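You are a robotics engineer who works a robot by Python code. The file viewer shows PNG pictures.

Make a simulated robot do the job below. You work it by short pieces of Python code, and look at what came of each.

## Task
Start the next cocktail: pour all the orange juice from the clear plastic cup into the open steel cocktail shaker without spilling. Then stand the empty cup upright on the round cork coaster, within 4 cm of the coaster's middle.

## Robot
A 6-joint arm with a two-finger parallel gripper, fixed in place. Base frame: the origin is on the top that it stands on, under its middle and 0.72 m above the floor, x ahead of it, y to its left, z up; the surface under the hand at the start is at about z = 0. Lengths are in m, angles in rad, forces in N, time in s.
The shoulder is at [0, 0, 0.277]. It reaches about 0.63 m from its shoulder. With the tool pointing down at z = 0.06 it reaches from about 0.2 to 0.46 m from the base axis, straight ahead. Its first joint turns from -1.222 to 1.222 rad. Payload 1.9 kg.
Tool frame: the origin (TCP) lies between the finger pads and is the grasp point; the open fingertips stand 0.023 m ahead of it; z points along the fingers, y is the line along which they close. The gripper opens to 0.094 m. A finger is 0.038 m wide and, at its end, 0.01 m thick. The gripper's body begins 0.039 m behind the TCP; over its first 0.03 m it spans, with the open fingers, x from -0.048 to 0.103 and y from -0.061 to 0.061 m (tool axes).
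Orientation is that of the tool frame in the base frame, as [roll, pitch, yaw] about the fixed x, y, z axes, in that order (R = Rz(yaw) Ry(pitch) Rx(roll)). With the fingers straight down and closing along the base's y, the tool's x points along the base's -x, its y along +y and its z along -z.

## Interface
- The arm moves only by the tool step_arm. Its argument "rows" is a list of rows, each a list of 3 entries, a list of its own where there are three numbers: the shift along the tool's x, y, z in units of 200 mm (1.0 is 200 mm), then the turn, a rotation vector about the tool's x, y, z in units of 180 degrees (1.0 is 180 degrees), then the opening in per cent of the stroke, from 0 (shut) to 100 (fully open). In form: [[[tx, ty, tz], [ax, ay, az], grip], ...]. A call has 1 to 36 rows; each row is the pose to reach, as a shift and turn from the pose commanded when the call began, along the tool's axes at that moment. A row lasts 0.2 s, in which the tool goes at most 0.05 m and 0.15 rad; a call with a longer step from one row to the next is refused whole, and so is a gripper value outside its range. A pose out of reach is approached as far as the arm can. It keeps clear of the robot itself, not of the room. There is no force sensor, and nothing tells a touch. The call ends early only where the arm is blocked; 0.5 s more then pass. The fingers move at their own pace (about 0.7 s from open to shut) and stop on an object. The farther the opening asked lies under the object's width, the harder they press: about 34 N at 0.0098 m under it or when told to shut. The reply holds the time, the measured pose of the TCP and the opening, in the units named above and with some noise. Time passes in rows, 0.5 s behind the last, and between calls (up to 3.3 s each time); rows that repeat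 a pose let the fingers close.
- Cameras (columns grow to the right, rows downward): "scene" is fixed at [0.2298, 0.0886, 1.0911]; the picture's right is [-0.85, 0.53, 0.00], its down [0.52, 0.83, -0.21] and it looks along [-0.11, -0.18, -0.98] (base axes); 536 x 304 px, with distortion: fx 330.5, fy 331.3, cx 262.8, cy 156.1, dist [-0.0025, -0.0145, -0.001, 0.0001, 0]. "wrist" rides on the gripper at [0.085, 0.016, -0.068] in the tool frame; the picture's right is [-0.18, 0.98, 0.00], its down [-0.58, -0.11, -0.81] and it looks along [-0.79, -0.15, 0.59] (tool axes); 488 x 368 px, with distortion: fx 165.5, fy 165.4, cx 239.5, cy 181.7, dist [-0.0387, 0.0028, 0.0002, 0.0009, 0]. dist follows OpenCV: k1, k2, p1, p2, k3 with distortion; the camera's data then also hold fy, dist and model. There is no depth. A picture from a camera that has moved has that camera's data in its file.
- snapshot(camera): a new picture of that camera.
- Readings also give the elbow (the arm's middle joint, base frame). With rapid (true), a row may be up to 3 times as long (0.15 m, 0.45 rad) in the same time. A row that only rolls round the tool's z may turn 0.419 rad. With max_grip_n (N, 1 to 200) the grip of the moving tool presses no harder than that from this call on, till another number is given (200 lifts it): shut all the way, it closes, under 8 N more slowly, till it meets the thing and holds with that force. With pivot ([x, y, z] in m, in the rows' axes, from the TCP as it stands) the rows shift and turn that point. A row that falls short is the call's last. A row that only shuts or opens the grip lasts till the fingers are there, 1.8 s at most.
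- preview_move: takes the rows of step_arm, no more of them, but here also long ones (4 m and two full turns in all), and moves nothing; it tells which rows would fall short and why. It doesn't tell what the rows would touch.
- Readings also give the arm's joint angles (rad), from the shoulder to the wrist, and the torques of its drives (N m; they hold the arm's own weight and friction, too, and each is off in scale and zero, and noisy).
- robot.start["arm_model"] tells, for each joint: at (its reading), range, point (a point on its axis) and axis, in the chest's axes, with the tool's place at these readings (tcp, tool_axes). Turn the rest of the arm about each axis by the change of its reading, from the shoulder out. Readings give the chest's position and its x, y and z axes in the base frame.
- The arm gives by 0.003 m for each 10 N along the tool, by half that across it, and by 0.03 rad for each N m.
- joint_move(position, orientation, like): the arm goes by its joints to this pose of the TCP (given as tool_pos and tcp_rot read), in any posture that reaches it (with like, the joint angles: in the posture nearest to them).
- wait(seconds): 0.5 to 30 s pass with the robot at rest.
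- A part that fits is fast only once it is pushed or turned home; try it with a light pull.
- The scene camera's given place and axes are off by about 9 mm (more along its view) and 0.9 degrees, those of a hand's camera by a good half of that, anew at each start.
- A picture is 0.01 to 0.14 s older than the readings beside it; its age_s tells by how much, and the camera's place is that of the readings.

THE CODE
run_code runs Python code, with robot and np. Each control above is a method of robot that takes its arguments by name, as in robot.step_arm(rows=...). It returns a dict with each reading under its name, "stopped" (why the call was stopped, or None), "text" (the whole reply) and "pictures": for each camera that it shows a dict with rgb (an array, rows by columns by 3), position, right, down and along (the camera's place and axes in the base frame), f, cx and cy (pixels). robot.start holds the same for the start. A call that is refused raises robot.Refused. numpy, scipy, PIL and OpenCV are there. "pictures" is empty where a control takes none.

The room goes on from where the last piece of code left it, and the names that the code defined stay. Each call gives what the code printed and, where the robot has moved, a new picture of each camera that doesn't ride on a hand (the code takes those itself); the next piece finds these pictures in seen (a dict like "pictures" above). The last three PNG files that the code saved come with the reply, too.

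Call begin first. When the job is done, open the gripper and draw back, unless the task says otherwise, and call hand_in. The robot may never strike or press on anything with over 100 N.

Request:
begin()

```text
The code runs in /workdir/runs/start0.
time: 0.0
tool_pos: [0.2252, 0.0035, 0.438]
tcp_rot: [-3.141, 0.003, 3.14]
finger_gap: 0.094
joint angles: [-0.017, 0.04, 0.0, 1.297, -0.819, 2.265, -0.799]
joint torques: [-0.03, -3.51, -0.02, -2.66, 0.04, 0.04, 0.0]
elbow: [0.0369, 0.0042, 0.534]
chest position: [-0.0003, 0.0004, 0.2759]
chest axes: [[1.0, -0.0002, 0.0], [0.0002, 1.0, 0.0], [0.0, 0.0, 1.0]]
at 0 s; pictures: scene
```

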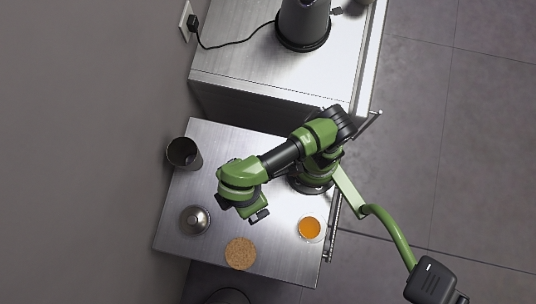

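```python
from PIL import Image
import cv2
print({k:v for k,v in robot.start.items() if k!='pictures'})
for k,p in robot.start['pictures'].items():
    print(k,{a:b for a,b in p.items() if a!='rgb'})
def save(p,name,s=3,crop=None):
    im=Image.fromarray(p['rgb'])
    if crop: im=im.crop(crop)
    im=im.resize((int(im.width*s),int(im.height*s)),Image.BICUBIC); im.save(name)
save(robot.start['pictures']['scene'],'s.png',4,(130,80,400,304))
r=robot.snapshot(camera='wrist')
print(r.keys())
w=r['pictures']['wrist'];print({a:b for a,b in w.items() if a!='rgb'})
save(w,'w.png',2.5)
```

```text
{'stopped': None, 'text': 'time: 0.0\ntool_pos: [0.2252, 0.0035, 0.438]\ntcp_rot: [-3.141, 0.003, 3.14]\nfinger_gap: 0.094\njoint angles: [-0.017, 0.04, 0.0, 1.297, -0.819, 2.265, -0.799]\njoint torques: [-0.03, -3.51, -0.02, -2.66, 0.04, 0.04, 0.0]\nelbow: [0.0369, 0.0042, 0.534]\nchest position: [-0.0003, 0.0004, 0.2759]\nchest axes: [[1.0, -0.0002, 0.0], [0.0002, 1.0, 0.0], [0.0, 0.0, 1.0]]', 'time': 0.0, 'tool_pos': [0.2252, 0.0035, 0.438], 'tcp_rot': [-3.141, 0.003, 3.14], 'finger_gap': 0.094, 'joint angles': [-0.017, 0.04, 0.0, 1.297, -0.819, 2.265, -0.799], 'joint torques': [-0.03, -3.51, -0.02, -2.66, 0.04, 0.04, 0.0], 'elbow': [0.0369, 0.0042, 0.534], 'chest position': [-0.0003, 0.0004, 0.2759], 'chest axes': [[1.0, -0.0002, 0.0], [0.0002, 1.0, 0.0], [0.0, 0.0, 1.0]], 'arm_model': {'at': [-0.0178, 0.03997, 0.0, 1.29608, -0.81856, 2.26614, -0.79849], 'range': [[-1.18682, 1.18682], [-1.46608, 2.05949], [0.0, 0.0], [0.03491, 2.56563], [-2.86234, 2.86234], [-2.86234, 2.86234], [-3.00197, 3.00197]], 'point': [[0.0, 0.0, -0.107], [0.0, 0.0, 0.0], [0.0031, 0.0001, 0.0772], [0.0346, 0.0006, 0.2564], [0.092, 0.0016, 0.2952], [0.2258, 0.004, 0.3272], [0.2259, 0.004, 0.2672]], 'axis': [[0.0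, 0.0, -1.0], [-0.0178, 0.9998, 0.0], [0.0, 0.0, 0.0], [-0.0178, 0.9998, 0.0], [0.9724, 0.0173, 0.2325], [0.6228, 0.6028, -0.4987], [0.0024, 0.0, -1.0]], 'slides': [False, False, False, False, False, False, False], 'tcp': [0.2262, 0.004, 0.1602], 'tool_axes': [[-1.0, 0.0022, -0.0024], [0.0022, 1.0, 0.0], [0.0024, 0.0, -1.0]]}}
scene {'position': array([0.2298, 0.0886, 1.0911]), 'right': array([-0.8469,  0.5317,  0.    ]), 'down': array([ 0.5194,  0.8273, -0.2139]), 'along': array([-0.1137, -0.1811, -0.9769]), 'f': 330.5, 'cx': 262.8, 'cy': 156.1, 'fy': 331.3, 'dist': array([-0.0025, -0.0145, -0.001 ,  0.0001,  0.    ]), 'model': 'radial', 'age_s': 0.079}
wrist {'position': array([0.1401, 0.0208, 0.5058]), 'right': array([0.1865, 0.9825, 0.0024]), 'down': array([ 0.5771, -0.1116,  0.809 ]), 'along': array([ 0.7951, -0.1495, -0.5878]), 'f': 165.5, 'cx': 239.5, 'cy': 181.7, 'fy': 165.4, 'dist': array([-0.0387,  0.0028,  0.0002,  0.0009,  0.    ]), 'model': 'radial', 'age_s': 0.033}
dict_keys(['stopped', 'text', 'taken', 'pictures'])
{'position': array([0.1401, 0.0208, 0.5058]), 'right': array([0.1865, 0.9825, 0.0024]), 'down': array([ 0.5771, -0.1116,  0.809 ]), 'along': array([ 0.7951, -0.1495, -0.5878]), 'f': 165.5, 'cx': 239.5, 'cy': 181.7, 'fy': 165.4, 'dist': array([-0.0387,  0.0028,  0.0002,  0.0009,  0.    ]), 'model': 'radial', 'age_s': 0.033}
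at 0 s; pictures: s.png, w.png
```

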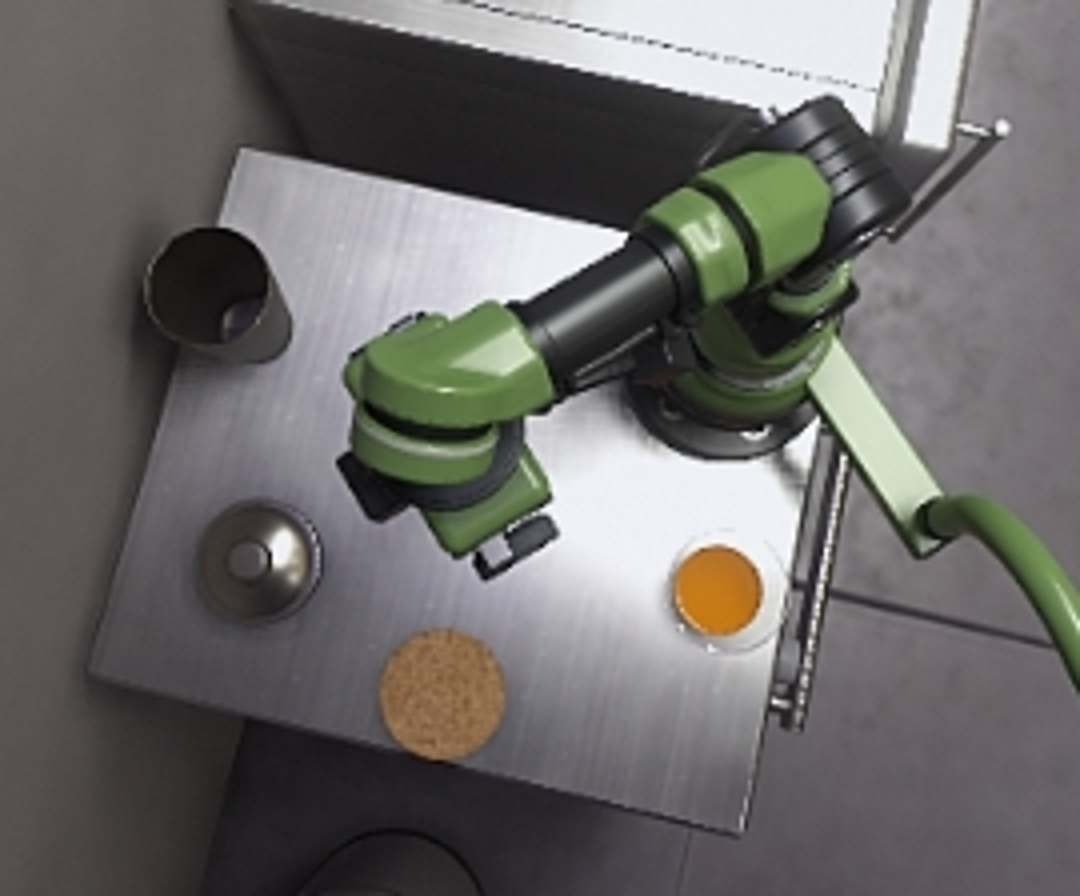

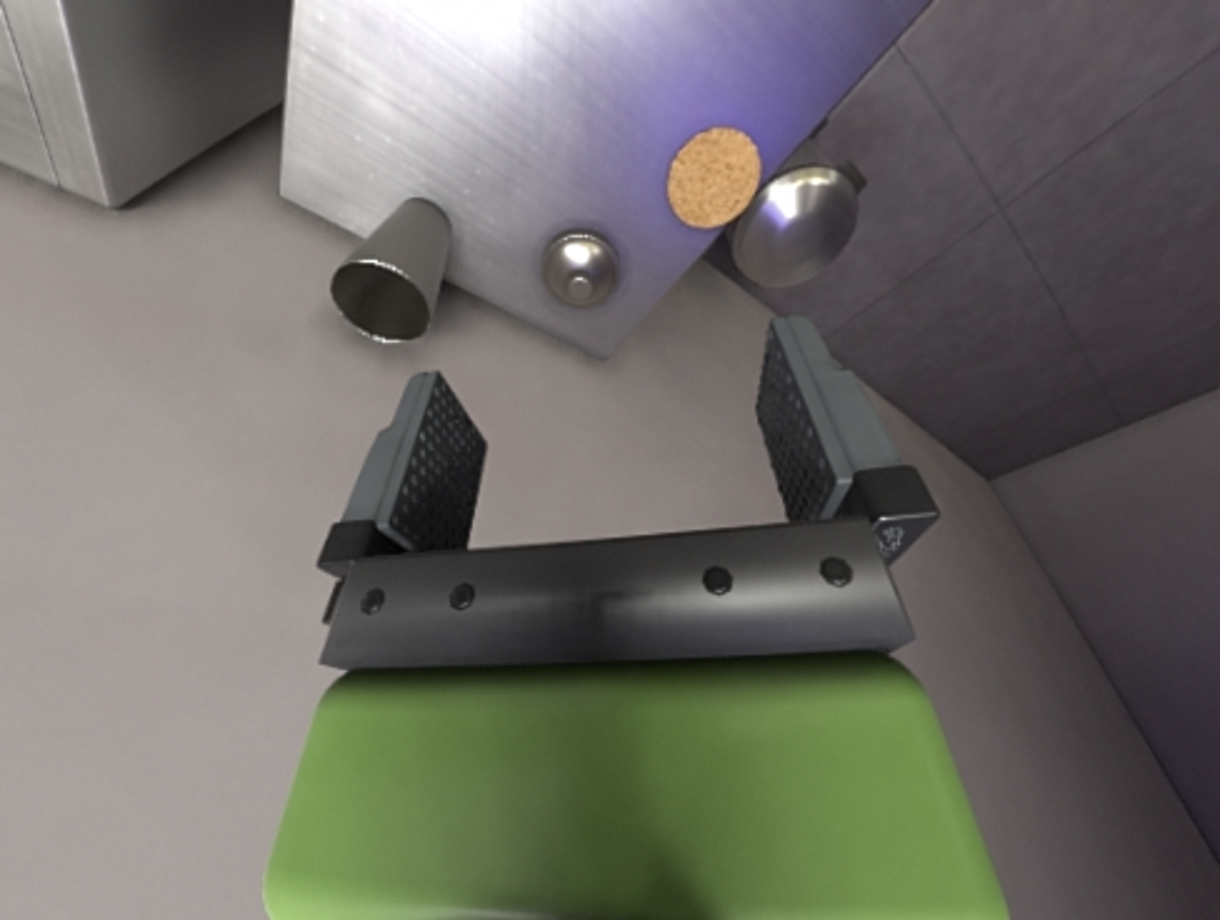

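```python
from scipy.spatial.transform import Rotation as Rot
from scipy.optimize import least_squares
np.set_printoptions(precision=4,suppress=True,linewidth=160)
def K(p): return np.array([[p['f'],0,p['cx']],[0,p['fy'],p['cy']],[0,0,1]])
def Rc(p): return np.array([p['right'],p['down'],p['along']]).T
def ray(p,u,v):
    n=cv2.undistortPointsIter(np.array([[[u,v]]],float),K(p),np.array(p['dist']),None,None,(3,50,1e-9))[0,0]
    d=Rc(p)@np.array([n[0],n[1],1]); return d/np.linalg.norm(d)
def onz(p,u,v,z=0):
    d=ray(p,u,v); o=np.array(p['position']); return o+d*(z-o[2])/d[2]
def proj(p,P):
    P=np.atleast_2d(P).astype(float); c=(P-p['position'])@Rc(p)
    return cv2.projectPoints(c,np.zeros(3),np.zeros(3),K(p),np.array(p['dist']))[0][:,0]
def tri(obs):
    A=np.zeros((3,3));b=np.zeros(3)
    for p,u,v in obs:
        d=ray(p,u,v);M=np.eye(3)-np.outer(d,d);A+=M;b+=M@p['position']
    x=np.linalg.solve(A,b)
    return x,[np.linalg.norm(np.cross(x-p['position'],ray(p,u,v))) for p,u,v in obs]
S0=robot.start['pictures']['scene'];W0=w
def sc(x,y): return (130+(x+.5)/4-.5,80+(y+.5)/4-.5)
def wc(x,y): return ((x+.5)/2.5-.5,(y+.5)/2.5-.5)
for n,xy in dict(c1=(240,148),c2=(88,672),c3=(742,832),coaster=(442,693),lid=(258,562),juice=(718,590),shakerbase=(250,325)).items():
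    print(n,onz(S0,*sc(*xy)))
for n,xy in dict(c1=(280,194),c2=(606,358),coaster=(714,177),lid=(580,270),shakerbase=(420,228)).items():
    print(n,onz(W0,*wc(*xy)))
print('shaker top',tri([(S0,*sc(207,287)),(W0,*wc(381,301))]))
print('coaster',tri([(S0,*sc(442,693)),(W0,*wc(714,177))]))
print('c1',tri([(S0,*sc(240,148)),(W0,*wc(280,194))]))
print('c2',tri([(S0,*sc(88,672)),(W0,*wc(606,358))]))
print('lidtop',tri([(S0,*sc(249,560)),(W0,*wc(581,289))]))
for z in (0.05,0.1,0.12): print(z,onz(S0,*sc(718,590),z),onz(S0,*sc(728,590),z))
save(S0,'s.png',12,(285,200,345,260))
```

```text
c1 [ 0.2435 -0.3671  0.    ]
c2 [ 0.562  -0.0495  0.    ]
c3 [0.1873 0.3273 0.    ]
coaster [0.331  0.1142 0.    ]
lid [ 0.4044 -0.0524  0.    ]
juice [0.1007 0.1643 0.    ]
shakerbase [ 0.3133 -0.2263  0.    ]
c1 [ 0.2596 -0.3703  0.    ]
c2 [ 0.5707 -0.0493  0.    ]
coaster [0.3401 0.1112 0.    ]
lid [ 0.4192 -0.0567  0.    ]
shakerbase [ 0.3289 -0.2327  0.    ]
shaker top (array([ 0.3132, -0.2134,  0.1781]), [np.float64(0.0019693579229494375), np.float64(0.001969357922949385)])
coaster (array([0.3307, 0.1107, 0.0197]), [np.float64(0.0034034940489949643), np.float64(0.0034034940489950567)])
c1 (array([ 0.2479, -0.3509,  0.0302]), [np.float64(0.0058261287453764445), np.float64(0.005826128745376506)])
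c2 (array([ 0.5572, -0.0473,  0.016 ]), [np.float64(0.00020567121034798224), np.float64(0.00020567121034798666)])
lidtop (array([ 0.3961, -0.0473,  0.0826]), [np.float64(0.0006991116983888472), np.float64(0.0006991116983888686)])
0.05 [0.1066 0.1609 0.05  ] [0.1001 0.165  0.05  ]
0.1 [0.1125 0.1574 0.1   ] [0.1063 0.1613 0.1   ]
0.12 [0.1149 0.156  0.12  ] [0.1088 0.1598 0.12  ]
at 0 s; pictures: s.png
```

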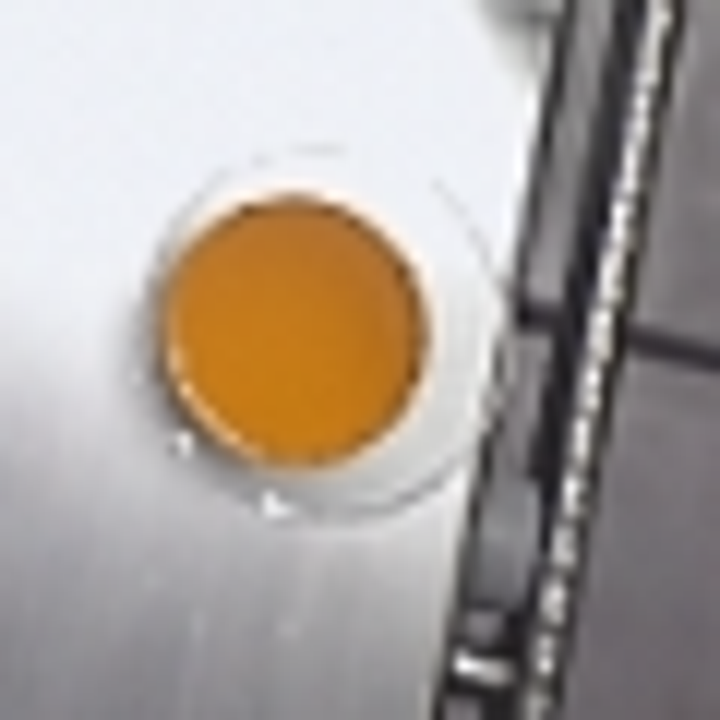

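```python
AM=robot.start['arm_model']; CH=np.array([0,0,0.277])
Q0=np.array(AM['at']);PT=np.array(AM['point']);AX=np.array(AM['axis']);RG=np.array(AM['range'])
JI=[0,1,3,4,5,6]
def fkall(q):
    R=np.eye(3);t=np.zeros(3);Ts=[]
    for i in range(7):
        if i!=2:
            a=AX[i]/np.linalg.norm(AX[i]);Ri=Rot.from_rotvec(a*(q[i]-Q0[i])).as_matrix()
            t=t+R@(PT[i]-Ri@PT[i]);R=R@Ri
        Ts.append((R.copy(),t.copy()))
    return Ts
TA=Rot.from_matrix(np.array(AM['tool_axes']).T).as_matrix()
def fk(q):
    R,t=fkall(q)[-1]; return R@np.array(AM['tcp'])+t+CH, R@TA
def ik(p,R,q0):
    def f(x):
        q=np.zeros(7);q[JI]=x;pp,RR=fk(q)
        return np.r_[pp-p,0.2*Rot.from_matrix(RR@R.T).as_rotvec()]
    x0=np.clip(np.array(q0)[JI],RG[JI,0]+1e-4,RG[JI,1]-1e-4)
    s=least_squares(f,x0,bounds=(RG[JI,0],RG[JI,1]));q=np.zeros(7);q[JI]=s.x
    return q,np.linalg.norm(s.fun)
def rpy(r): return Rot.from_euler('xyz',r).as_matrix()
def ori(yaw,pitch,roll=0):
    # tool z heads to yaw (deg), pitched down by pitch; roll 0 = camera (tool x) up / behind
    y,p=np.radians([yaw,pitch]); z=np.array([np.cos(y)*np.cos(p),np.sin(y)*np.cos(p),-np.sin(p)])
    x=np.array([np.cos(y)*np.sin(p),np.sin(y)*np.sin(p),np.cos(p)])
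    return np.array([x,np.cross(z,x),z]).T@Rot.from_euler('z',roll,degrees=True).as_matrix()
class St: pass
st=St(); st.p=np.array(robot.start['tool_pos']);st.R=rpy(robot.start['tcp_rot']);st.g=100;st.last=robot.start;st.q=np.array(robot.start['joint angles'])
def mkrows(poses):
    return [[list(map(float,st.R.T@(p-st.p)/0.2)),list(map(float,Rot.from_matrix(st.R.T@R).as_rotvec()/np.pi)),float(g)] for p,R,g in poses]
def interp(p1,R1,g=None,v=0.035,w=0.11,p0=None,R0=None,smooth=True,nmin=1):
    p0=st.p if p0 is None else p0;R0=st.R if R0 is None else R0;g=st.g if g is None else g
    p1=np.array(p1,float);rv=Rot.from_matrix(R0.T@R1).as_rotvec()
    n=max(np.linalg.norm(p1-p0)/v,np.linalg.norm(rv)/w)
    n=max(int(np.ceil(n*(np.pi/2 if smooth else 1))),nmin)
    out=[]
    for i in range(1,n+1):
        s=i/n
        if smooth: s=(1-np.cos(np.pi*s))/2
        out.append((p0+s*(p1-p0),R0@Rot.from_rotvec(rv*s).as_matrix(),g))
    return out
def rep(r):
    st.last=r;st.q=np.array(r['joint angles'])
    e=np.array(r['tool_pos'])-st.p;er=Rot.from_matrix(rpy(r['tcp_rot'])@st.R.T).as_rotvec()
    print('t',r['time'],'pos',r['tool_pos'],'gap',r['finger_gap'],'err',e,er,'\n  q',st.q,'tq',r['joint torques'],'stopped',r['stopped'])
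def run(poses,**kw):
    for i in range(0,len(poses),36):
        ch=poses[i:i+36]
        r=robot.step_arm(rows=mkrows(ch),**kw)
        st.p,st.R,st.g=ch[-1]
        rep(r)
        if r['stopped']:
            print(r['text']);raise RuntimeError('stopped')
    return r
def chk(poses,q=None,verbose=True):
    q=st.q if q is None else q;qs=[];es=[]
    for p,R,g in poses:
        q,e=ik(p,R,q);qs.append(q);es.append(e)
    qs=np.array(qs)
    if verbose: print('n',len(qs),'maxerr %.4f'%max(es),'maxstep',np.abs(np.diff(qs,axis=0)).max() if len(qs)>1 else 0,'\n min',qs.min(0),'\n max',qs.max(0),'\n end',qs[-1])
    return qs
def prev(poses):
    idx=np.unique(np.linspace(0,len(poses)-1,min(36,len(poses))).round().astype(int))
    print(robot.preview_move(rows=mkrows([poses[i] for i in idx]))['text'])
PICS=[]
def snap(name=None,s=2.5,cam='wrist',crop=None):
    p=robot.snapshot(camera=cam)['pictures'][cam];p['tp']=st.last['tool_pos'];p['tr']=st.last['tcp_rot'];p['cam']=cam;PICS.append(p)
    if name: save(p,name,s,crop)
    return p
print(fk(st.q),st.R)
W0['cam']='wrist';W0['tp']=robot.start['tool_pos'];W0['tr']=robot.start['tcp_rot'];PICS.append(W0)
for yaw,pit in ((146,0),(146,20),(160,15),(130,15),(180,15)):
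    R=ori(yaw,pit);p=np.array([0.11,0.16,0.07])
    sols=set()
    for k in range(25):
        q,e=ik(p,R,np.random.uniform(RG[:,0],RG[:,1]))
        if e<1e-4: sols.add(tuple(q.round(2)))
    print(yaw,pit,[np.array(s) for s in sols])
```

```text
(array([0.2262, 0.0036, 0.437 ]), array([[-1.    ,  0.002 ,  0.0021],
       [ 0.002 ,  1.    , -0.0012],
       [-0.0021, -0.0012, -1.    ]])) [[-1.      0.0016  0.003 ]
 [ 0.0016  1.     -0.0006]
 [-0.003  -0.0006 -1.    ]]
146 0 [array([-0.26,  1.49,  0.  ,  1.78,  0.3 ,  1.8 , -0.66]), array([-0.26,  1.49,  0.  ,  1.78, -1.72, -1.8 , -2.68])]
146 20 [array([-0.29,  1.27,  0.  ,  2.01,  0.55,  1.35, -0.49]), array([-0.29,  1.27,  0.  ,  2.01, -1.83, -1.35, -2.87])]
160 15 [array([-0.38,  1.33,  0.  ,  1.81, -1.95, -1.57, -2.67]), array([-0.38,  1.33,  0.  ,  1.81,  0.27,  1.57, -0.46])]
130 15 [array([-0.17,  1.34,  0.  ,  2.12,  0.75,  1.37, -0.68])]
180 15 [array([-0.53,  1.35,  0.  ,  1.62, -0.02,  1.75, -0.45]), array([-0.53,  1.35,  0.  ,  1.62, -2.08, -1.75, -2.51])]
at 0 s; pictures: none, as the robot has not moved
```

```python
P=interp([0.24,0.10,0.27],ori(130,50));chk(P);prev(P)
run(P);snap('w.png')
```

```text
n 16 maxerr 0.0000 maxstep 0.10668029793549016 
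 min [-0.0605  0.0391  0.      1.3013 -0.8174  1.7061 -0.7917] 
 max [-0.0179  0.4436  0.      1.7667  0.0281  2.2682  0.1882] 
 end [-0.0577  0.4436  0.      1.7667  0.0281  1.7061  0.1882]
every row is in reach
t 3.6 pos [0.242, 0.0997, 0.2694] gap 0.094 err [ 0.002  -0.0003 -0.0006] [-0.0024 -0.0004  0.0011] 
  q [-0.059  0.447  0.     1.761  0.028  1.703  0.194] tq [-0.46, -4.88, -0.01, -1.85, 0.54, 0.49, 0.03] stopped None
at 4 s; pictures: scene, w.png
```

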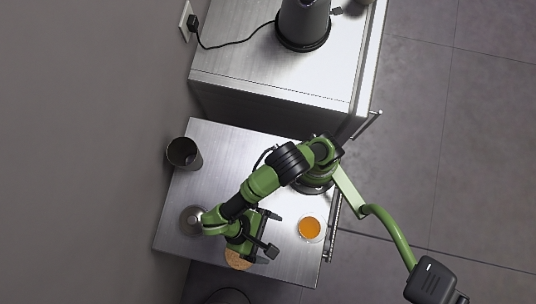

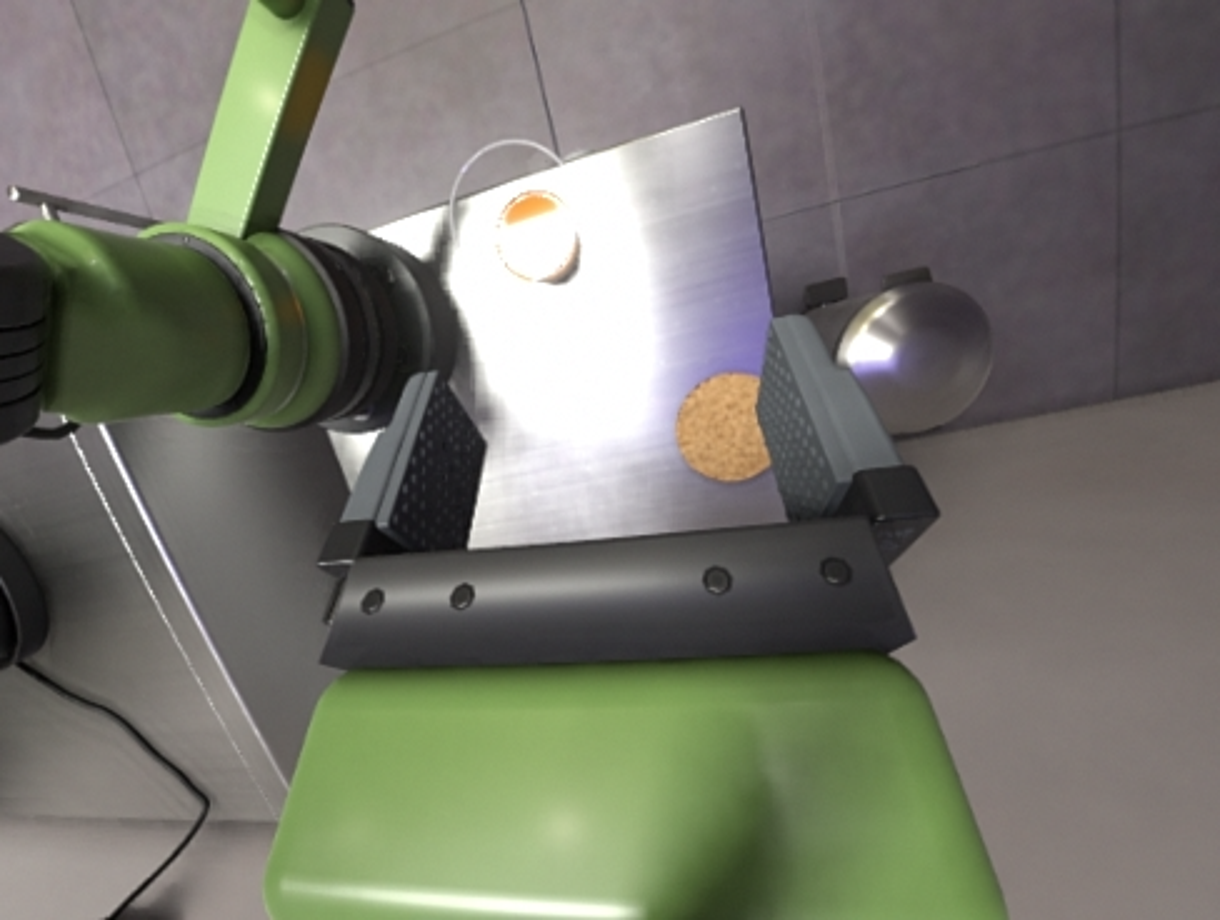

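```python
P=interp([0.23,0.09,0.14],ori(145,30));chk(P)
run(P);snap('w1.png')
P=interp([0.23,0.20,0.14],ori(185,30));chk(P)
run(P);snap('w2.png')
```

```text
n 7 maxerr 0.0000 maxstep 0.13030456736592821 
 min [-0.0538  0.467   0.      1.6343 -0.0003  1.6845 -0.2589] 
 max [-0.0204  1.0203  0.      1.7824  0.0545  1.7525  0.1634] 
 end [-0.0204  1.0203  0.      1.6343 -0.0003  1.7525 -0.2589]
t 5.6 pos [0.2311, 0.0903, 0.1389] gap 0.094 err [ 0.0011  0.0003 -0.0011] [-0.0004  0.0025  0.0014] 
  q [-0.021  1.026  0.     1.627 -0.002  1.758 -0.258] tq [-0.3, -6.25, -0.02, -1.26, 0.19, 0.84, 0.01] stopped None
n 10 maxerr 0.0000 maxstep 0.11570840587184827 
 min [-0.5169  1.0237  0.      0.9319 -0.554   1.7615 -0.5863] 
 max [-0.0338  1.2858  0.      1.6241 -0.0078  2.4489 -0.261 ] 
 end [-0.5169  1.2858  0.      0.9319 -0.554   2.4489 -0.5863]
t 8.2 pos [0.2313, 0.2022, 0.1388] gap 0.094 err [ 0.0013  0.0022 -0.0012] [ 0.0001 -0.0042  0.0038] 
  q [-0.518  1.293  0.     0.916 -0.562  2.459 -0.59 ] tq [-0.35, -7.49, -0.06, -2.06, 0.24, 0.74, -0.05] stopped None
at 8 s; pictures: scene, w1.png, w2.png
```

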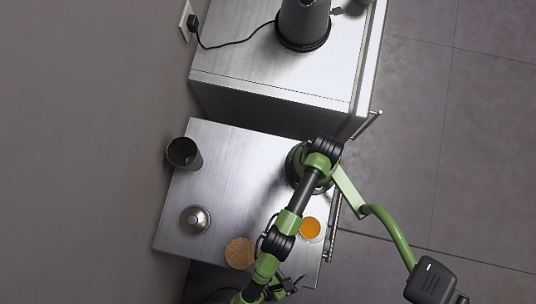

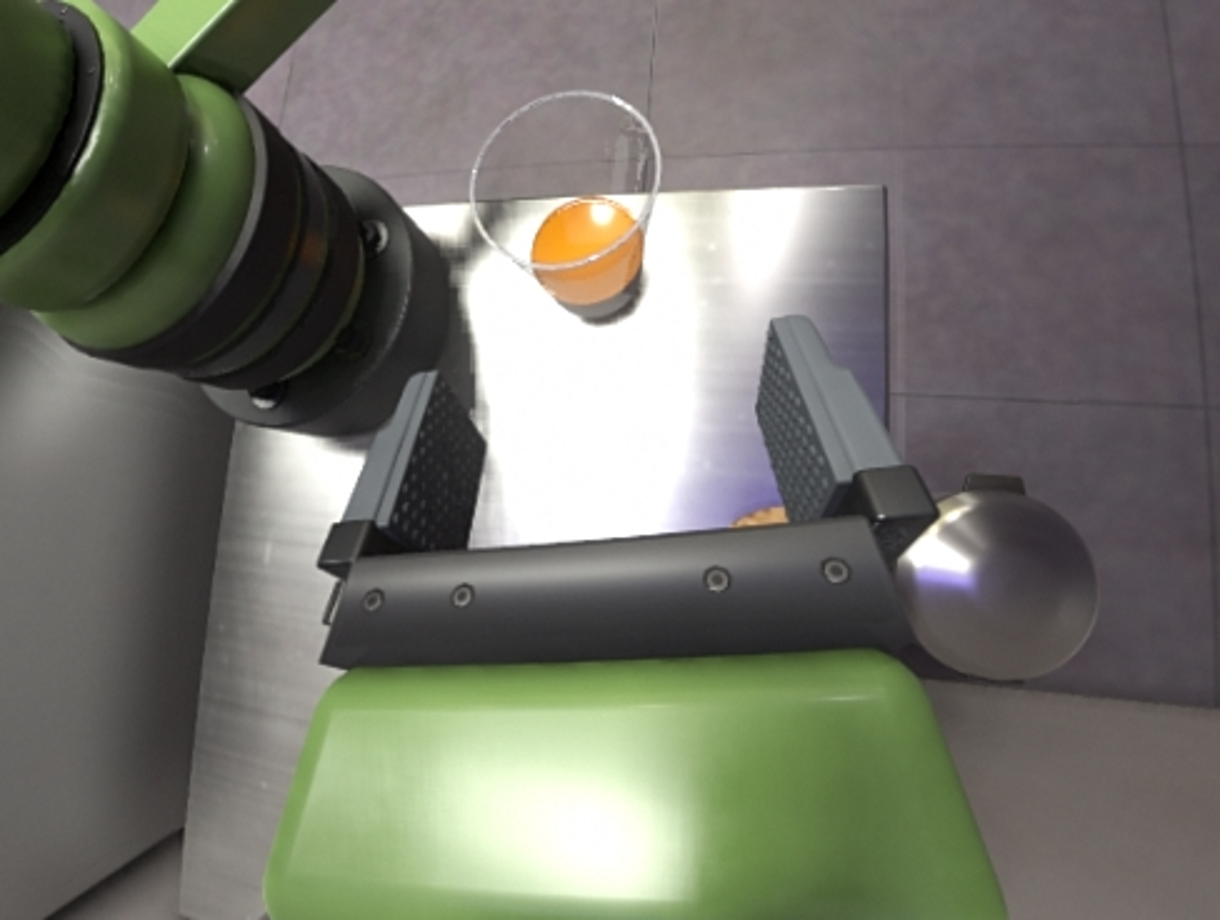

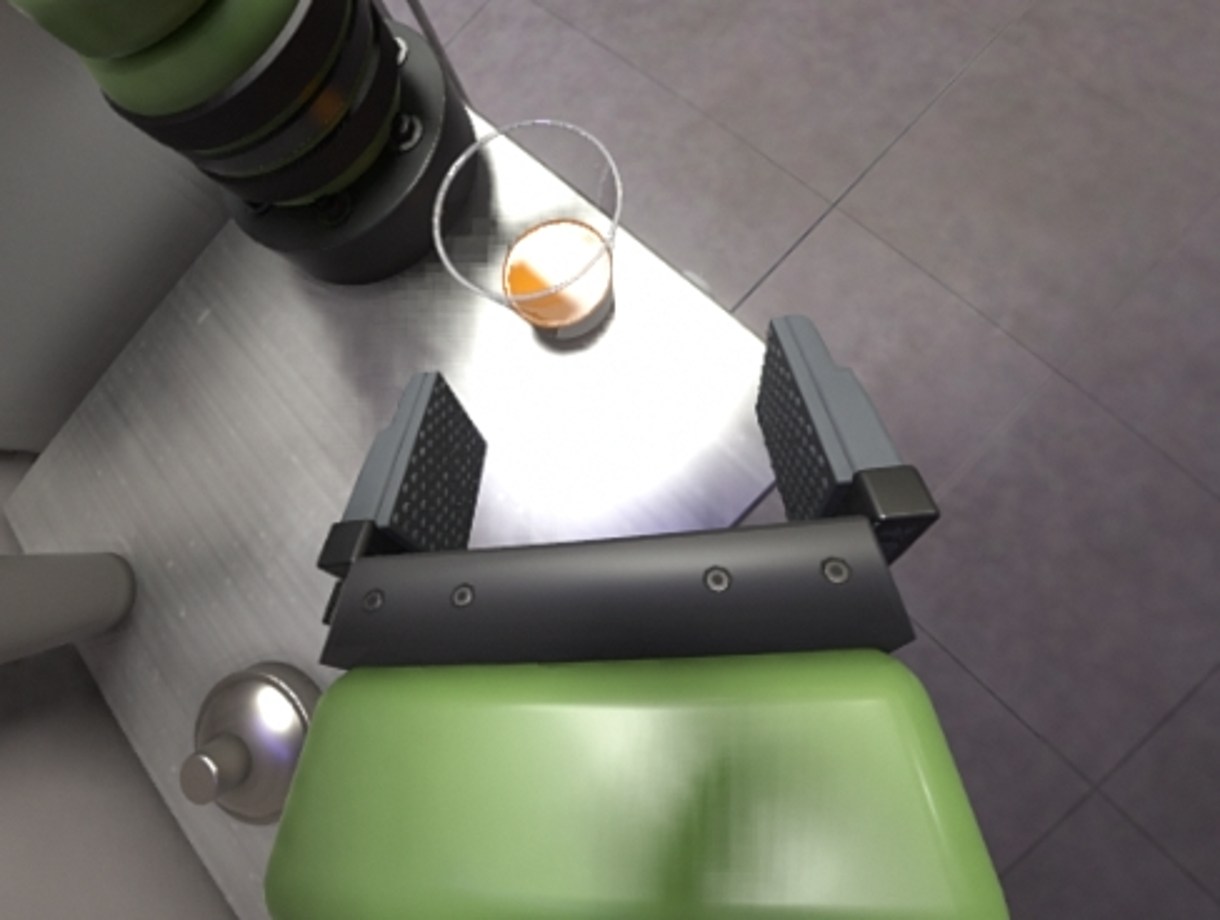

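```python
def fitcirc(obs,x0,fixz=None):
    def f(x):
        z=x[2] if fixz is None else fixz
        out=[]
        for p,pts in obs:
            for u,v in pts:
                P=onz(p,u,v,z);d=np.linalg.norm(P-p['position'])
                out.append((np.hypot(P[0]-x[0],P[1]-x[1])-x[3])/d*p['f'])
        return np.array(out)
    s=least_squares(f,x0);return s.x,np.sqrt(np.mean(s.fun**2))
WC=lambda L:[wc(*a) for a in L]
rim1=WC([(455,190),(470,162),(490,146),(515,141),(545,149),(562,162),(452,215),(456,243)])
rim2=WC([(473,190),(480,155),(500,126),(530,104),(580,93),(615,100),(645,125),(659,165),(652,205),(635,230),(600,255),(560,267),(525,263),(490,240),(477,218)])
rim3=WC([(436,222),(445,182),(470,152),(505,130),(545,122),(585,133),(610,160),(619,195),(610,240),(585,270),(550,292),(515,299),(480,291),(450,267)])
s12=lambda L:[(285+(x+.5)/12-.5,200+(y+.5)/12-.5) for x,y in L]
rimS=s12([(330,148),(440,187),(495,270),(505,370),(440,490),(350,521),(275,505),(183,442),(190,215)])
print(fitcirc([(PICS[1],rim1),(PICS[2],rim2),(PICS[3],rim3)],[0.11,0.16,0.11,0.045]))
print(fitcirc([(PICS[2],rim2),(PICS[3],rim3)],[0.11,0.16,0.11,0.045]))
print(fitcirc([(S0,rimS)],[0.11,0.16,0.11,0.045],0.12))
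save(PICS[2],'a.png',9,(175,25,285,140));save(PICS[3],'b.png',9,(160,35,270,150));save(PICS[1],'c.png',9,(160,35,270,150))
```

```text
(array([0.1126, 0.1562, 0.0786, 0.0447]), np.float64(0.5049192509245028))
(array([0.1122, 0.1564, 0.0783, 0.0449]), np.float64(0.43262372350326395))
(array([0.1081, 0.1608, 0.11  , 0.0434]), np.float64(0.2233156719817557))
at 8 s; pictures: a.png, b.png, c.png
```

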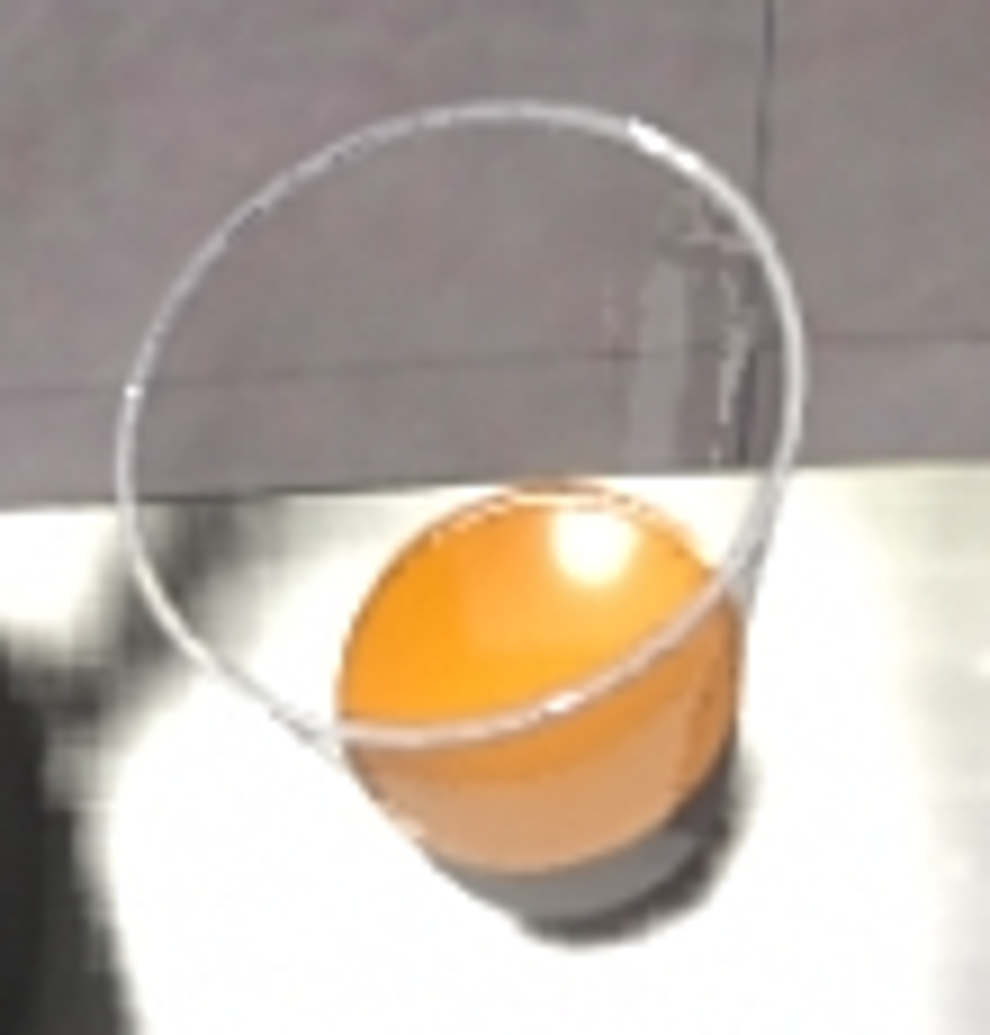

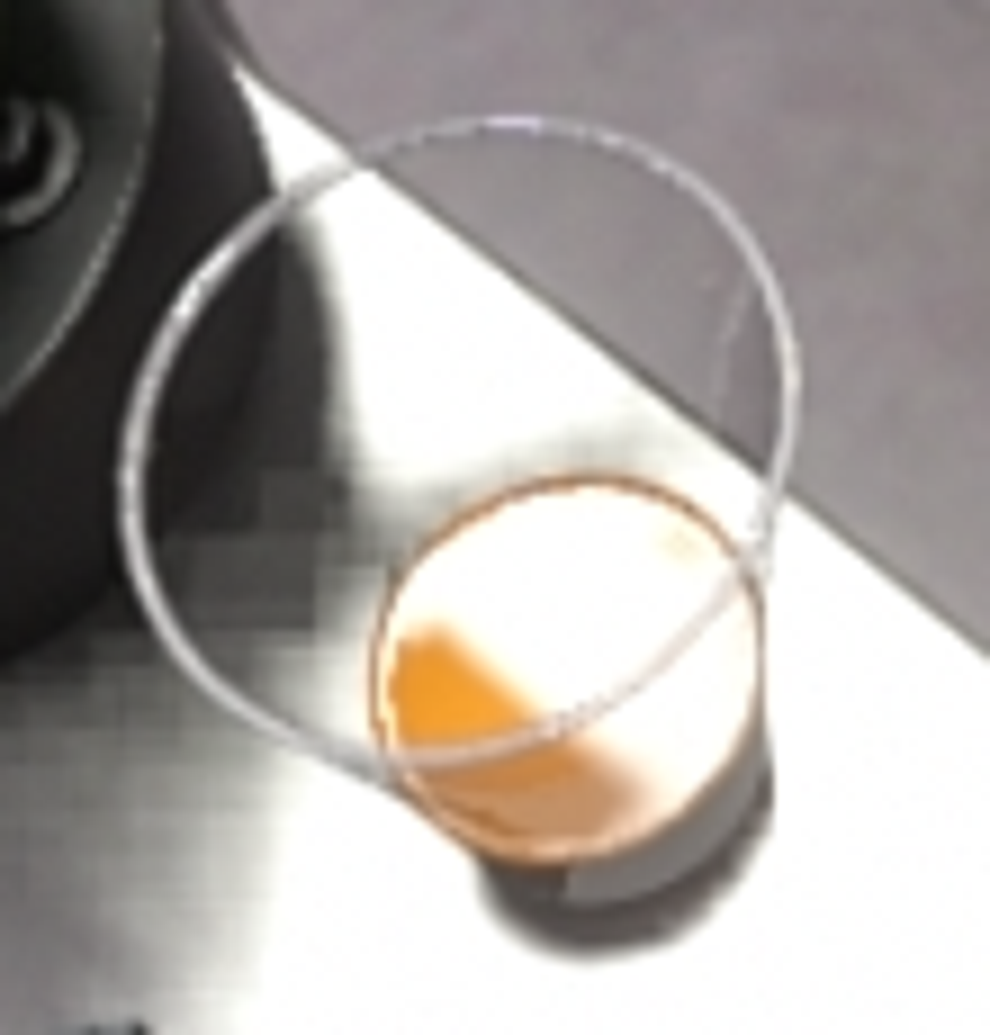

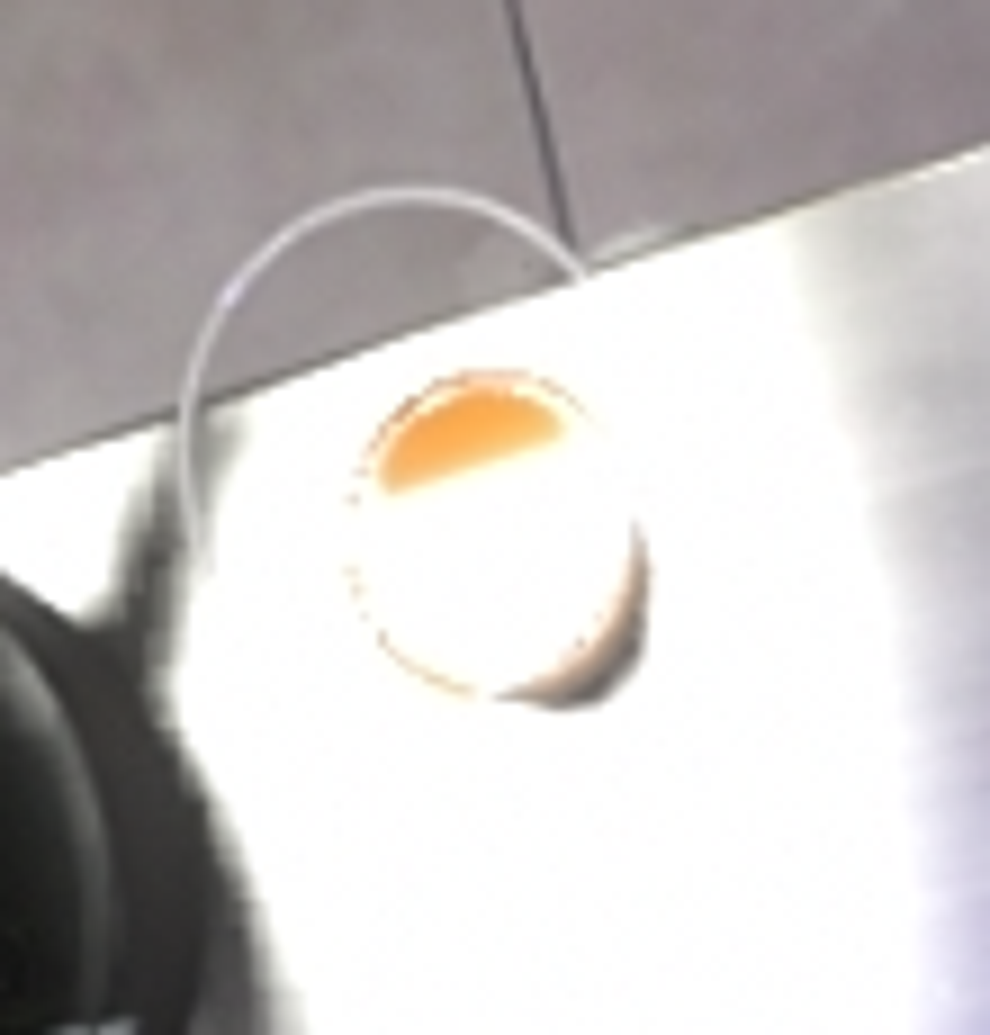

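```python
def cr(L,x0,y0,s): return [(x0+(x+.5)/s-.5,y0+(y+.5)/s-.5) for x,y in L]
A=lambda L:cr(L,175,25,9);B=lambda L:cr(L,160,35,9)
rimA=A([(125,470),(133,390),(175,300),(250,212),(350,147),(430,118),(510,106),(635,130),(700,175),(765,250),(795,370),(780,490),(730,580),(650,655),(560,705),(430,738),(350,733),(215,668),(145,580)])
rimB=B([(128,480),(145,390),(182,312),(270,210),(370,155),(510,122),(620,143),(700,190),(770,280),(792,380),(775,490),(680,640),(560,722),(430,757),(320,750),(220,695),(155,600)])
rimC=B([(187,420),(200,355),(228,298),(310,220),(410,193),(500,215),(570,265),(192,520)])
jA=A([(338,690),(360,615),(430,530),(500,490),(560,480),(640,497),(710,555),(440,785),(530,778)])
jB=B([(368,680),(390,590),(450,520),(520,482),(590,473),(670,487),(740,545),(765,620)])
jC=B([(352,500),(400,410),(480,370),(550,385),(590,415)])
jbA=A([(440,850),(520,873),(600,858),(680,810),(725,750)])
bA=A([(500,905),(570,918),(640,900),(700,850)])
bB=B([(570,900),(640,890),(710,840),(755,770)])
print('rim',fitcirc([(PICS[2],rimA),(PICS[3],rimB),(PICS[1],rimC)],[0.11,0.16,0.08,0.045]))
print('juice',fitcirc([(PICS[2],jA),(PICS[3],jB),(PICS[1],jC)],[0.11,0.16,0.03,0.035]))
def circ(c,z,r,n=90):
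    a=np.linspace(0,2*np.pi,n);return np.c_[c[0]+r*np.cos(a),c[1]+r*np.sin(a),np.full(n,z)]
def overlay(p,curves,name,s,crop=None):
    crop=crop or (0,0,p['rgb'].shape[1],p['rgb'].shape[0])
    im=Image.fromarray(p['rgb']).crop(crop);im=np.array(im.resize((int(im.width*s),int(im.height*s)),Image.BICUBIC))
    for C in curves:
        for u,v in proj(p,C):
            cv2.circle(im,(int(round((u-crop[0]+.5)*s-.5)),int(round((v-crop[1]+.5)*s-.5))),1,(0,0,255),-1)
    Image.fromarray(im).save(name)
for z in (0,0.005,0.01):
    for nm,p,L in (('jb',PICS[2],jbA),('bA',PICS[2],bA),('bB',PICS[3],bB)):
        print(z,nm,np.array([np.hypot(*(onz(p,u,v,z)[:2]-[0.1125,0.1563])) for u,v in L]))
print(fitcirc([(S0,s12([(160,330),(200,230),(295,193),(390,235),(430,335),(390,425),(295,468),(200,425)]))],[0.11,0.16,0.03,0.035],0.03))
```

```text
rim (array([0.1123, 0.156 , 0.0788, 0.0447]), np.float64(0.4255068414313796))
juice (array([0.1116, 0.1579, 0.0283, 0.0297]), np.float64(1.2882030441556487))
0 jb [0.029  0.0254 0.0237 0.026  0.0297]
0 bA [0.032  0.0335 0.0341 0.0336]
0 bB [0.0327 0.0327 0.0315 0.0313]
0.005 jb [0.0298 0.0275 0.0264 0.028  0.0306]
0.005 bA [0.0339 0.0358 0.0365 0.0356]
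0.005 bB [0.0346 0.035  0.0337 0.0328]
0.01 jb [0.0308 0.0298 0.029  0.0301 0.0317]
0.01 bA [0.0359 0.0382 0.0389 0.0377]
0.01 bB [0.0366 0.0373 0.0359 0.0345]
(array([0.1041, 0.1617, 0.0301, 0.0351]), np.float64(0.09484168516450661))
at 8 s; pictures: none, as the robot has not moved
```

```python
CUP=np.array([0.1123,0.156])
P=interp([0.23,0.09,0.14],ori(145,30));run(P)
d=np.array([np.cos(np.radians(146)),np.sin(np.radians(146)),0])
P=interp(np.r_[CUP,0.085]-0.14*d,ori(146,15));chk(P);run(P)
p=snap()
overlay(p,[circ(CUP,0.0788,0.0447),circ(CUP,0.03,0.034),circ(CUP,0,0.030)],'a.png',7,(160,0,320,140))
save(p,'b.png',7,(160,0,320,140));save(p,'w.png',2.5)
```

```text
t 10.8 pos [0.2318, 0.0906, 0.1392] gap 0.094 err [ 0.0018  0.0006 -0.0008] [ 0.0044 -0.0021 -0.002 ] 
  q [-0.021  1.026  0.     1.627  0.002  1.756 -0.262] tq [0.42, -7.12, -0.06, -0.7, 0.32, 0.71, -0.03] stopped None
n 4 maxerr 0.0000 maxstep 0.12787541972724914 
 min [-0.011   1.07    0.      1.3454 -0.1501  1.7863 -0.4716] 
 max [ 0.0344  1.3756  0.      1.6018 -0.0145  2.0537 -0.2887] 
 end [ 0.0344  1.3756  0.      1.3454 -0.1501  2.0537 -0.4716]
t 12.0 pos [0.2284, 0.0782, 0.0835] gap 0.094 err [ 0.      0.0005 -0.0015] [ 0.0017  0.0037 -0.0037] 
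  q [ 0.033  1.384  0.     1.34  -0.145  2.054 -0.471] tq [-0.04, -6.56, -0.03, -0.92, 0.2, 0.79, -0.04] stopped None
at 12 s; pictures: scene, a.png, b.png, w.png
```

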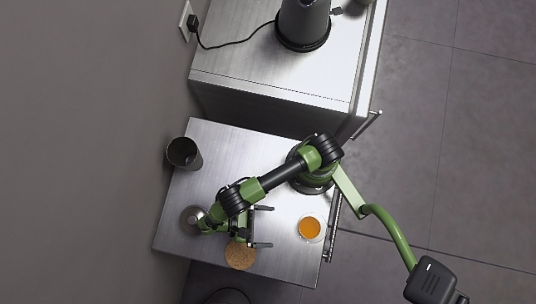

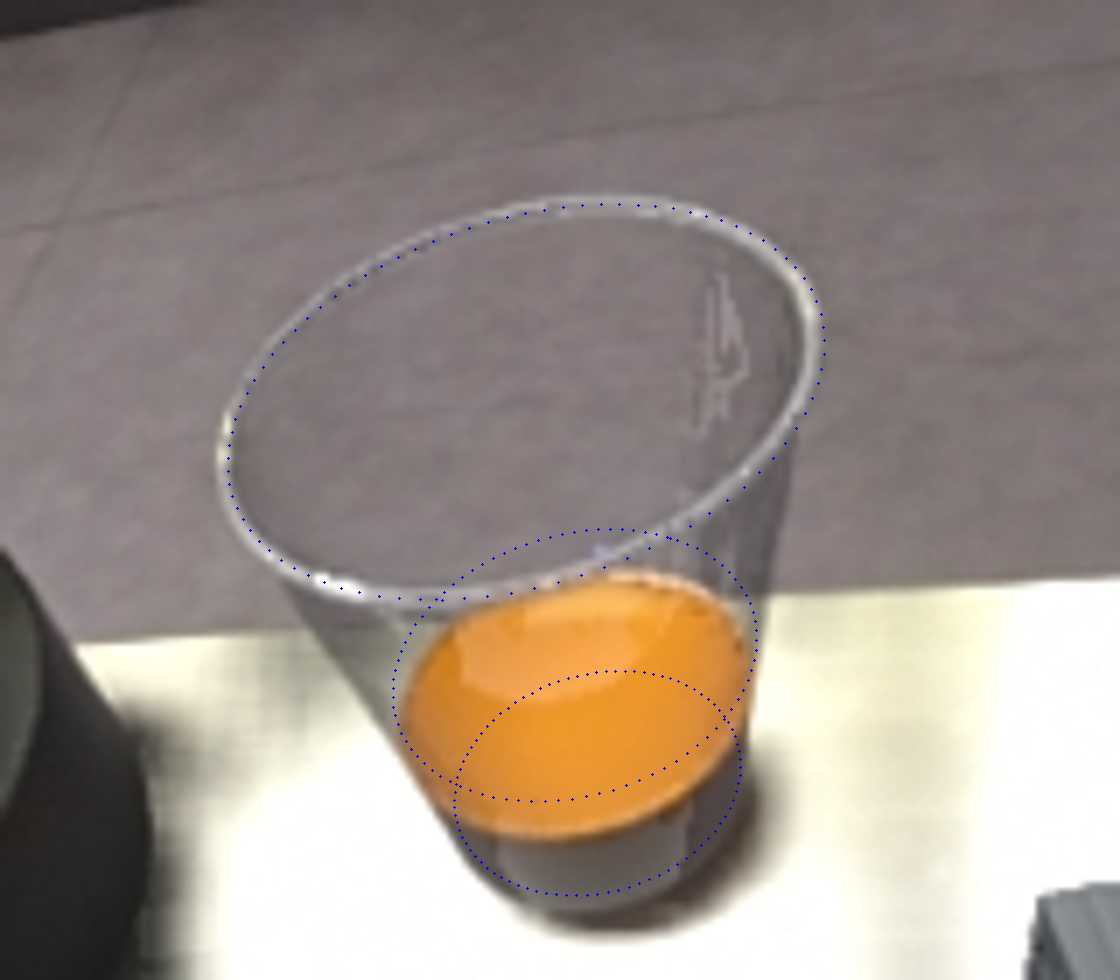

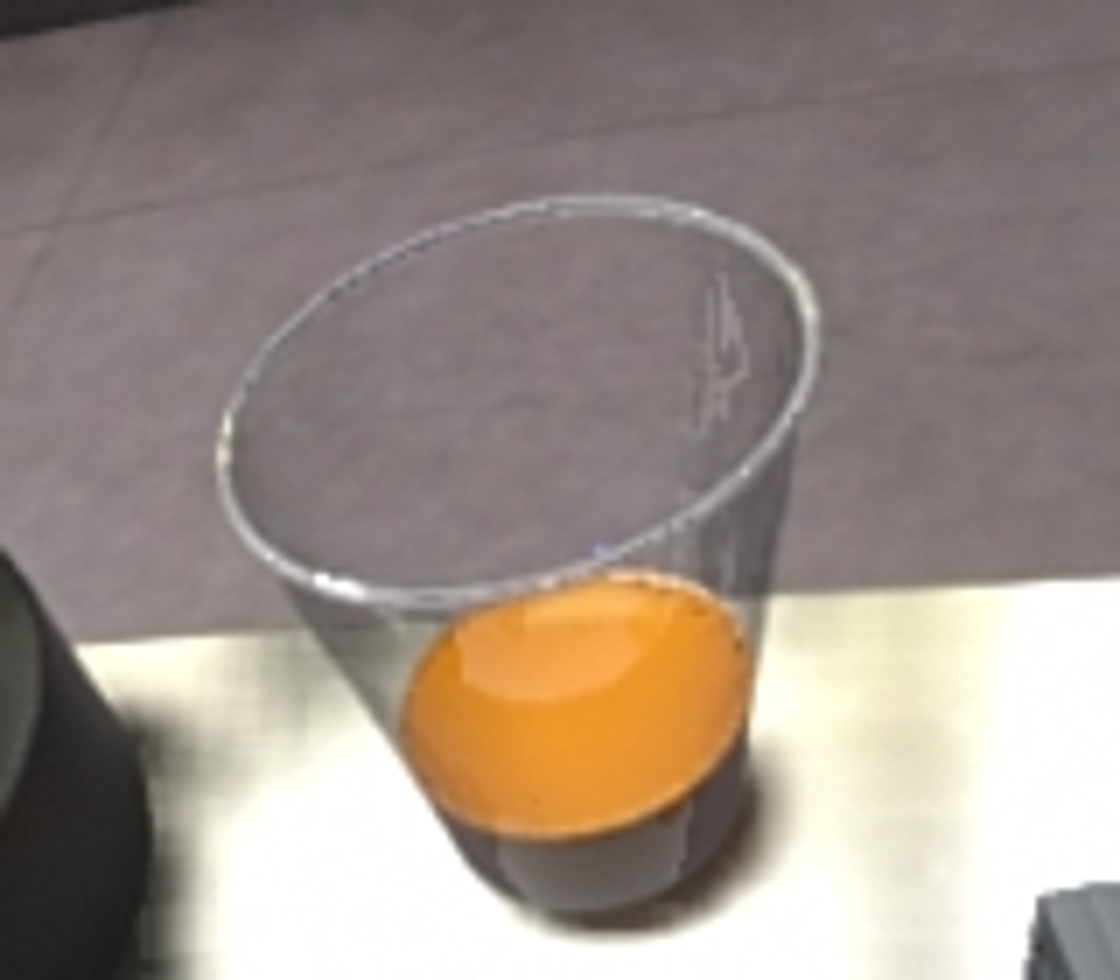

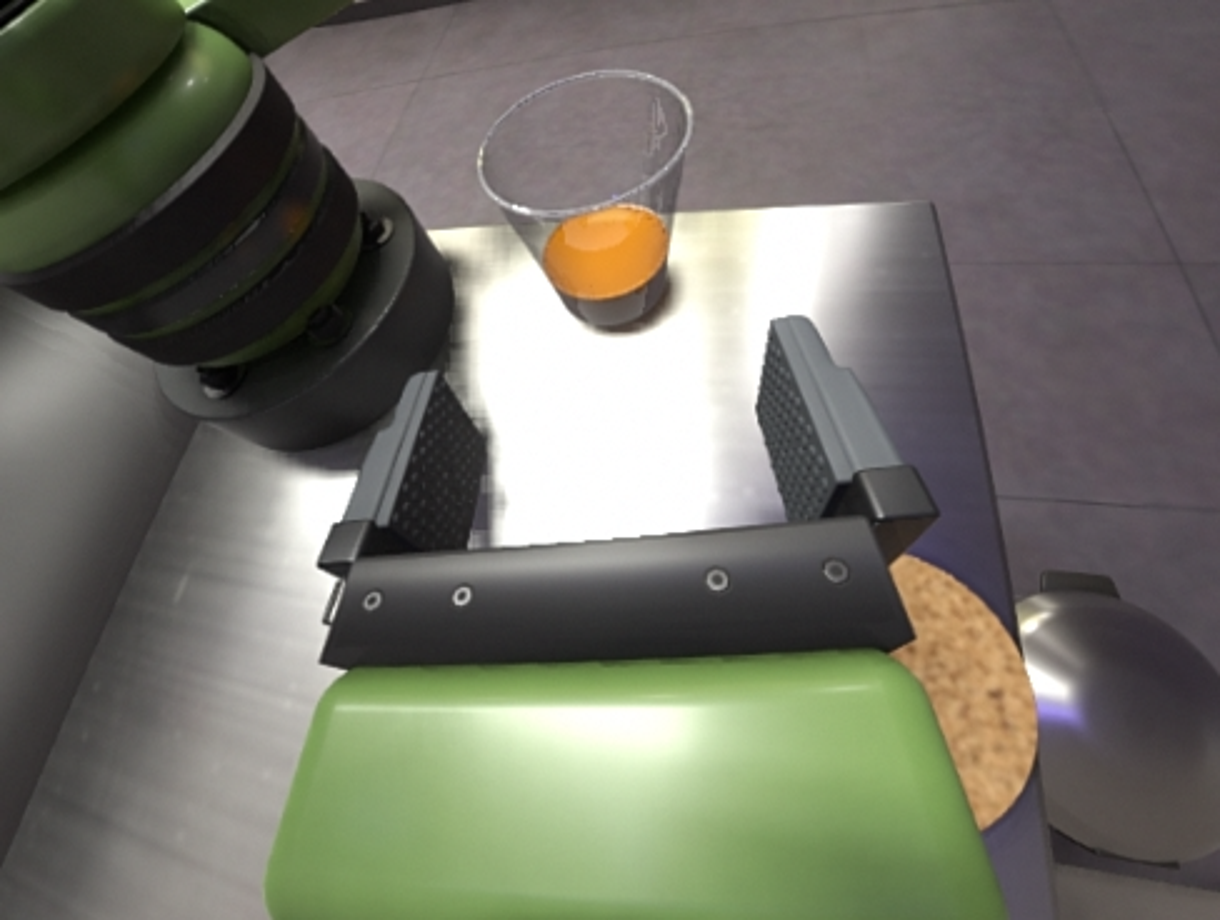

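```python
for xy in ((720,275),(850,375),(990,478)):
    P_=onz(W0,*wc(*xy),-0.72);print('wall',P_,P_[:2]@[0.7071,-0.7071])
p=PICS[4];Rt=rpy(p['tr']);tp=np.array(p['tp'])
def seg(a,b,n=20): return np.linspace(a,b,n)
cur=[]
for sy in (-1,1):
    c=[np.array(v) for v in ([0.019,sy*0.047,-0.03],[0.019,sy*0.047,0.023],[-0.019,sy*0.047,0.023],[-0.019,sy*0.047,-0.03])]
    for i in range(3): cur.append(seg(c[i],c[i+1])@Rt.T+tp)
overlay(p,cur,'a.png',4.5,(120,110,390,280))
P=interp([0.235,0.085,0.20],ori(140,30));run(P)
P=interp([0.27,0.04,0.30],ori(60,45));chk(P)
P2=interp([0.31,-0.06,0.29],ori(-20,40),p0=P[-1][0],R0=P[-1][1]);chk(P+P2)
P3=interp([0.31,-0.11,0.27],ori(-80,30),p0=P2[-1][0],R0=P2[-1][1]);chk(P+P2+P3)
```

```text
wall [ 0.915   0.2658 -0.72  ] 0.4590493976703055
wall [ 1.4498  0.8032 -0.72  ] 0.4572131876929374
wall [ 2.4365  1.8438 -0.72  ] 0.4191020990657332
t 13.7 pos [0.2359, 0.0864, 0.2002] gap 0.094 err [0.0009 0.0014 0.0002] [ 0.0032  0.001  -0.0026] 
  q [ 0.023  0.836  0.     1.677 -0.035  1.901 -0.234] tq [0.34, -6.76, -0.02, -1.21, 0.27, 0.84, -0.05] stopped None
n 21 maxerr 0.0000 maxstep 0.07839043876082685 
 min [ 0.0257  0.1006  0.      1.6822 -0.0356  1.1081 -0.2295] 
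 max [0.297  0.8281 0.     2.1758 0.711  1.9008 0.8488] 
 end [0.2867 0.1006 0.     2.1758 0.711  1.1081 0.8488]
n 41 maxerr 0.0247 maxstep 0.4973882146555364 
 min [ 0.0257 -0.0161  0.      1.6822 -0.0356  0.0877 -0.2295] 
 max [0.3168 0.8281 0.     2.4041 2.8623 1.9008 1.0916] 
 end [0.2336 0.0349 0.     2.3387 2.8623 0.0877 0.3102]
n 57 maxerr 0.0552 maxstep 1.9754929741819556 
 min [-0.123  -0.0161  0.      1.6822 -0.0356 -1.3416 -0.2295] 
 max [0.3168 0.8281 0.     2.4041 2.8623 1.9008 2.7486] 
 end [-0.1134  0.476   0.      1.9796  2.2576 -1.3416  2.7486]
at 14 s; pictures: scene, a.png
```

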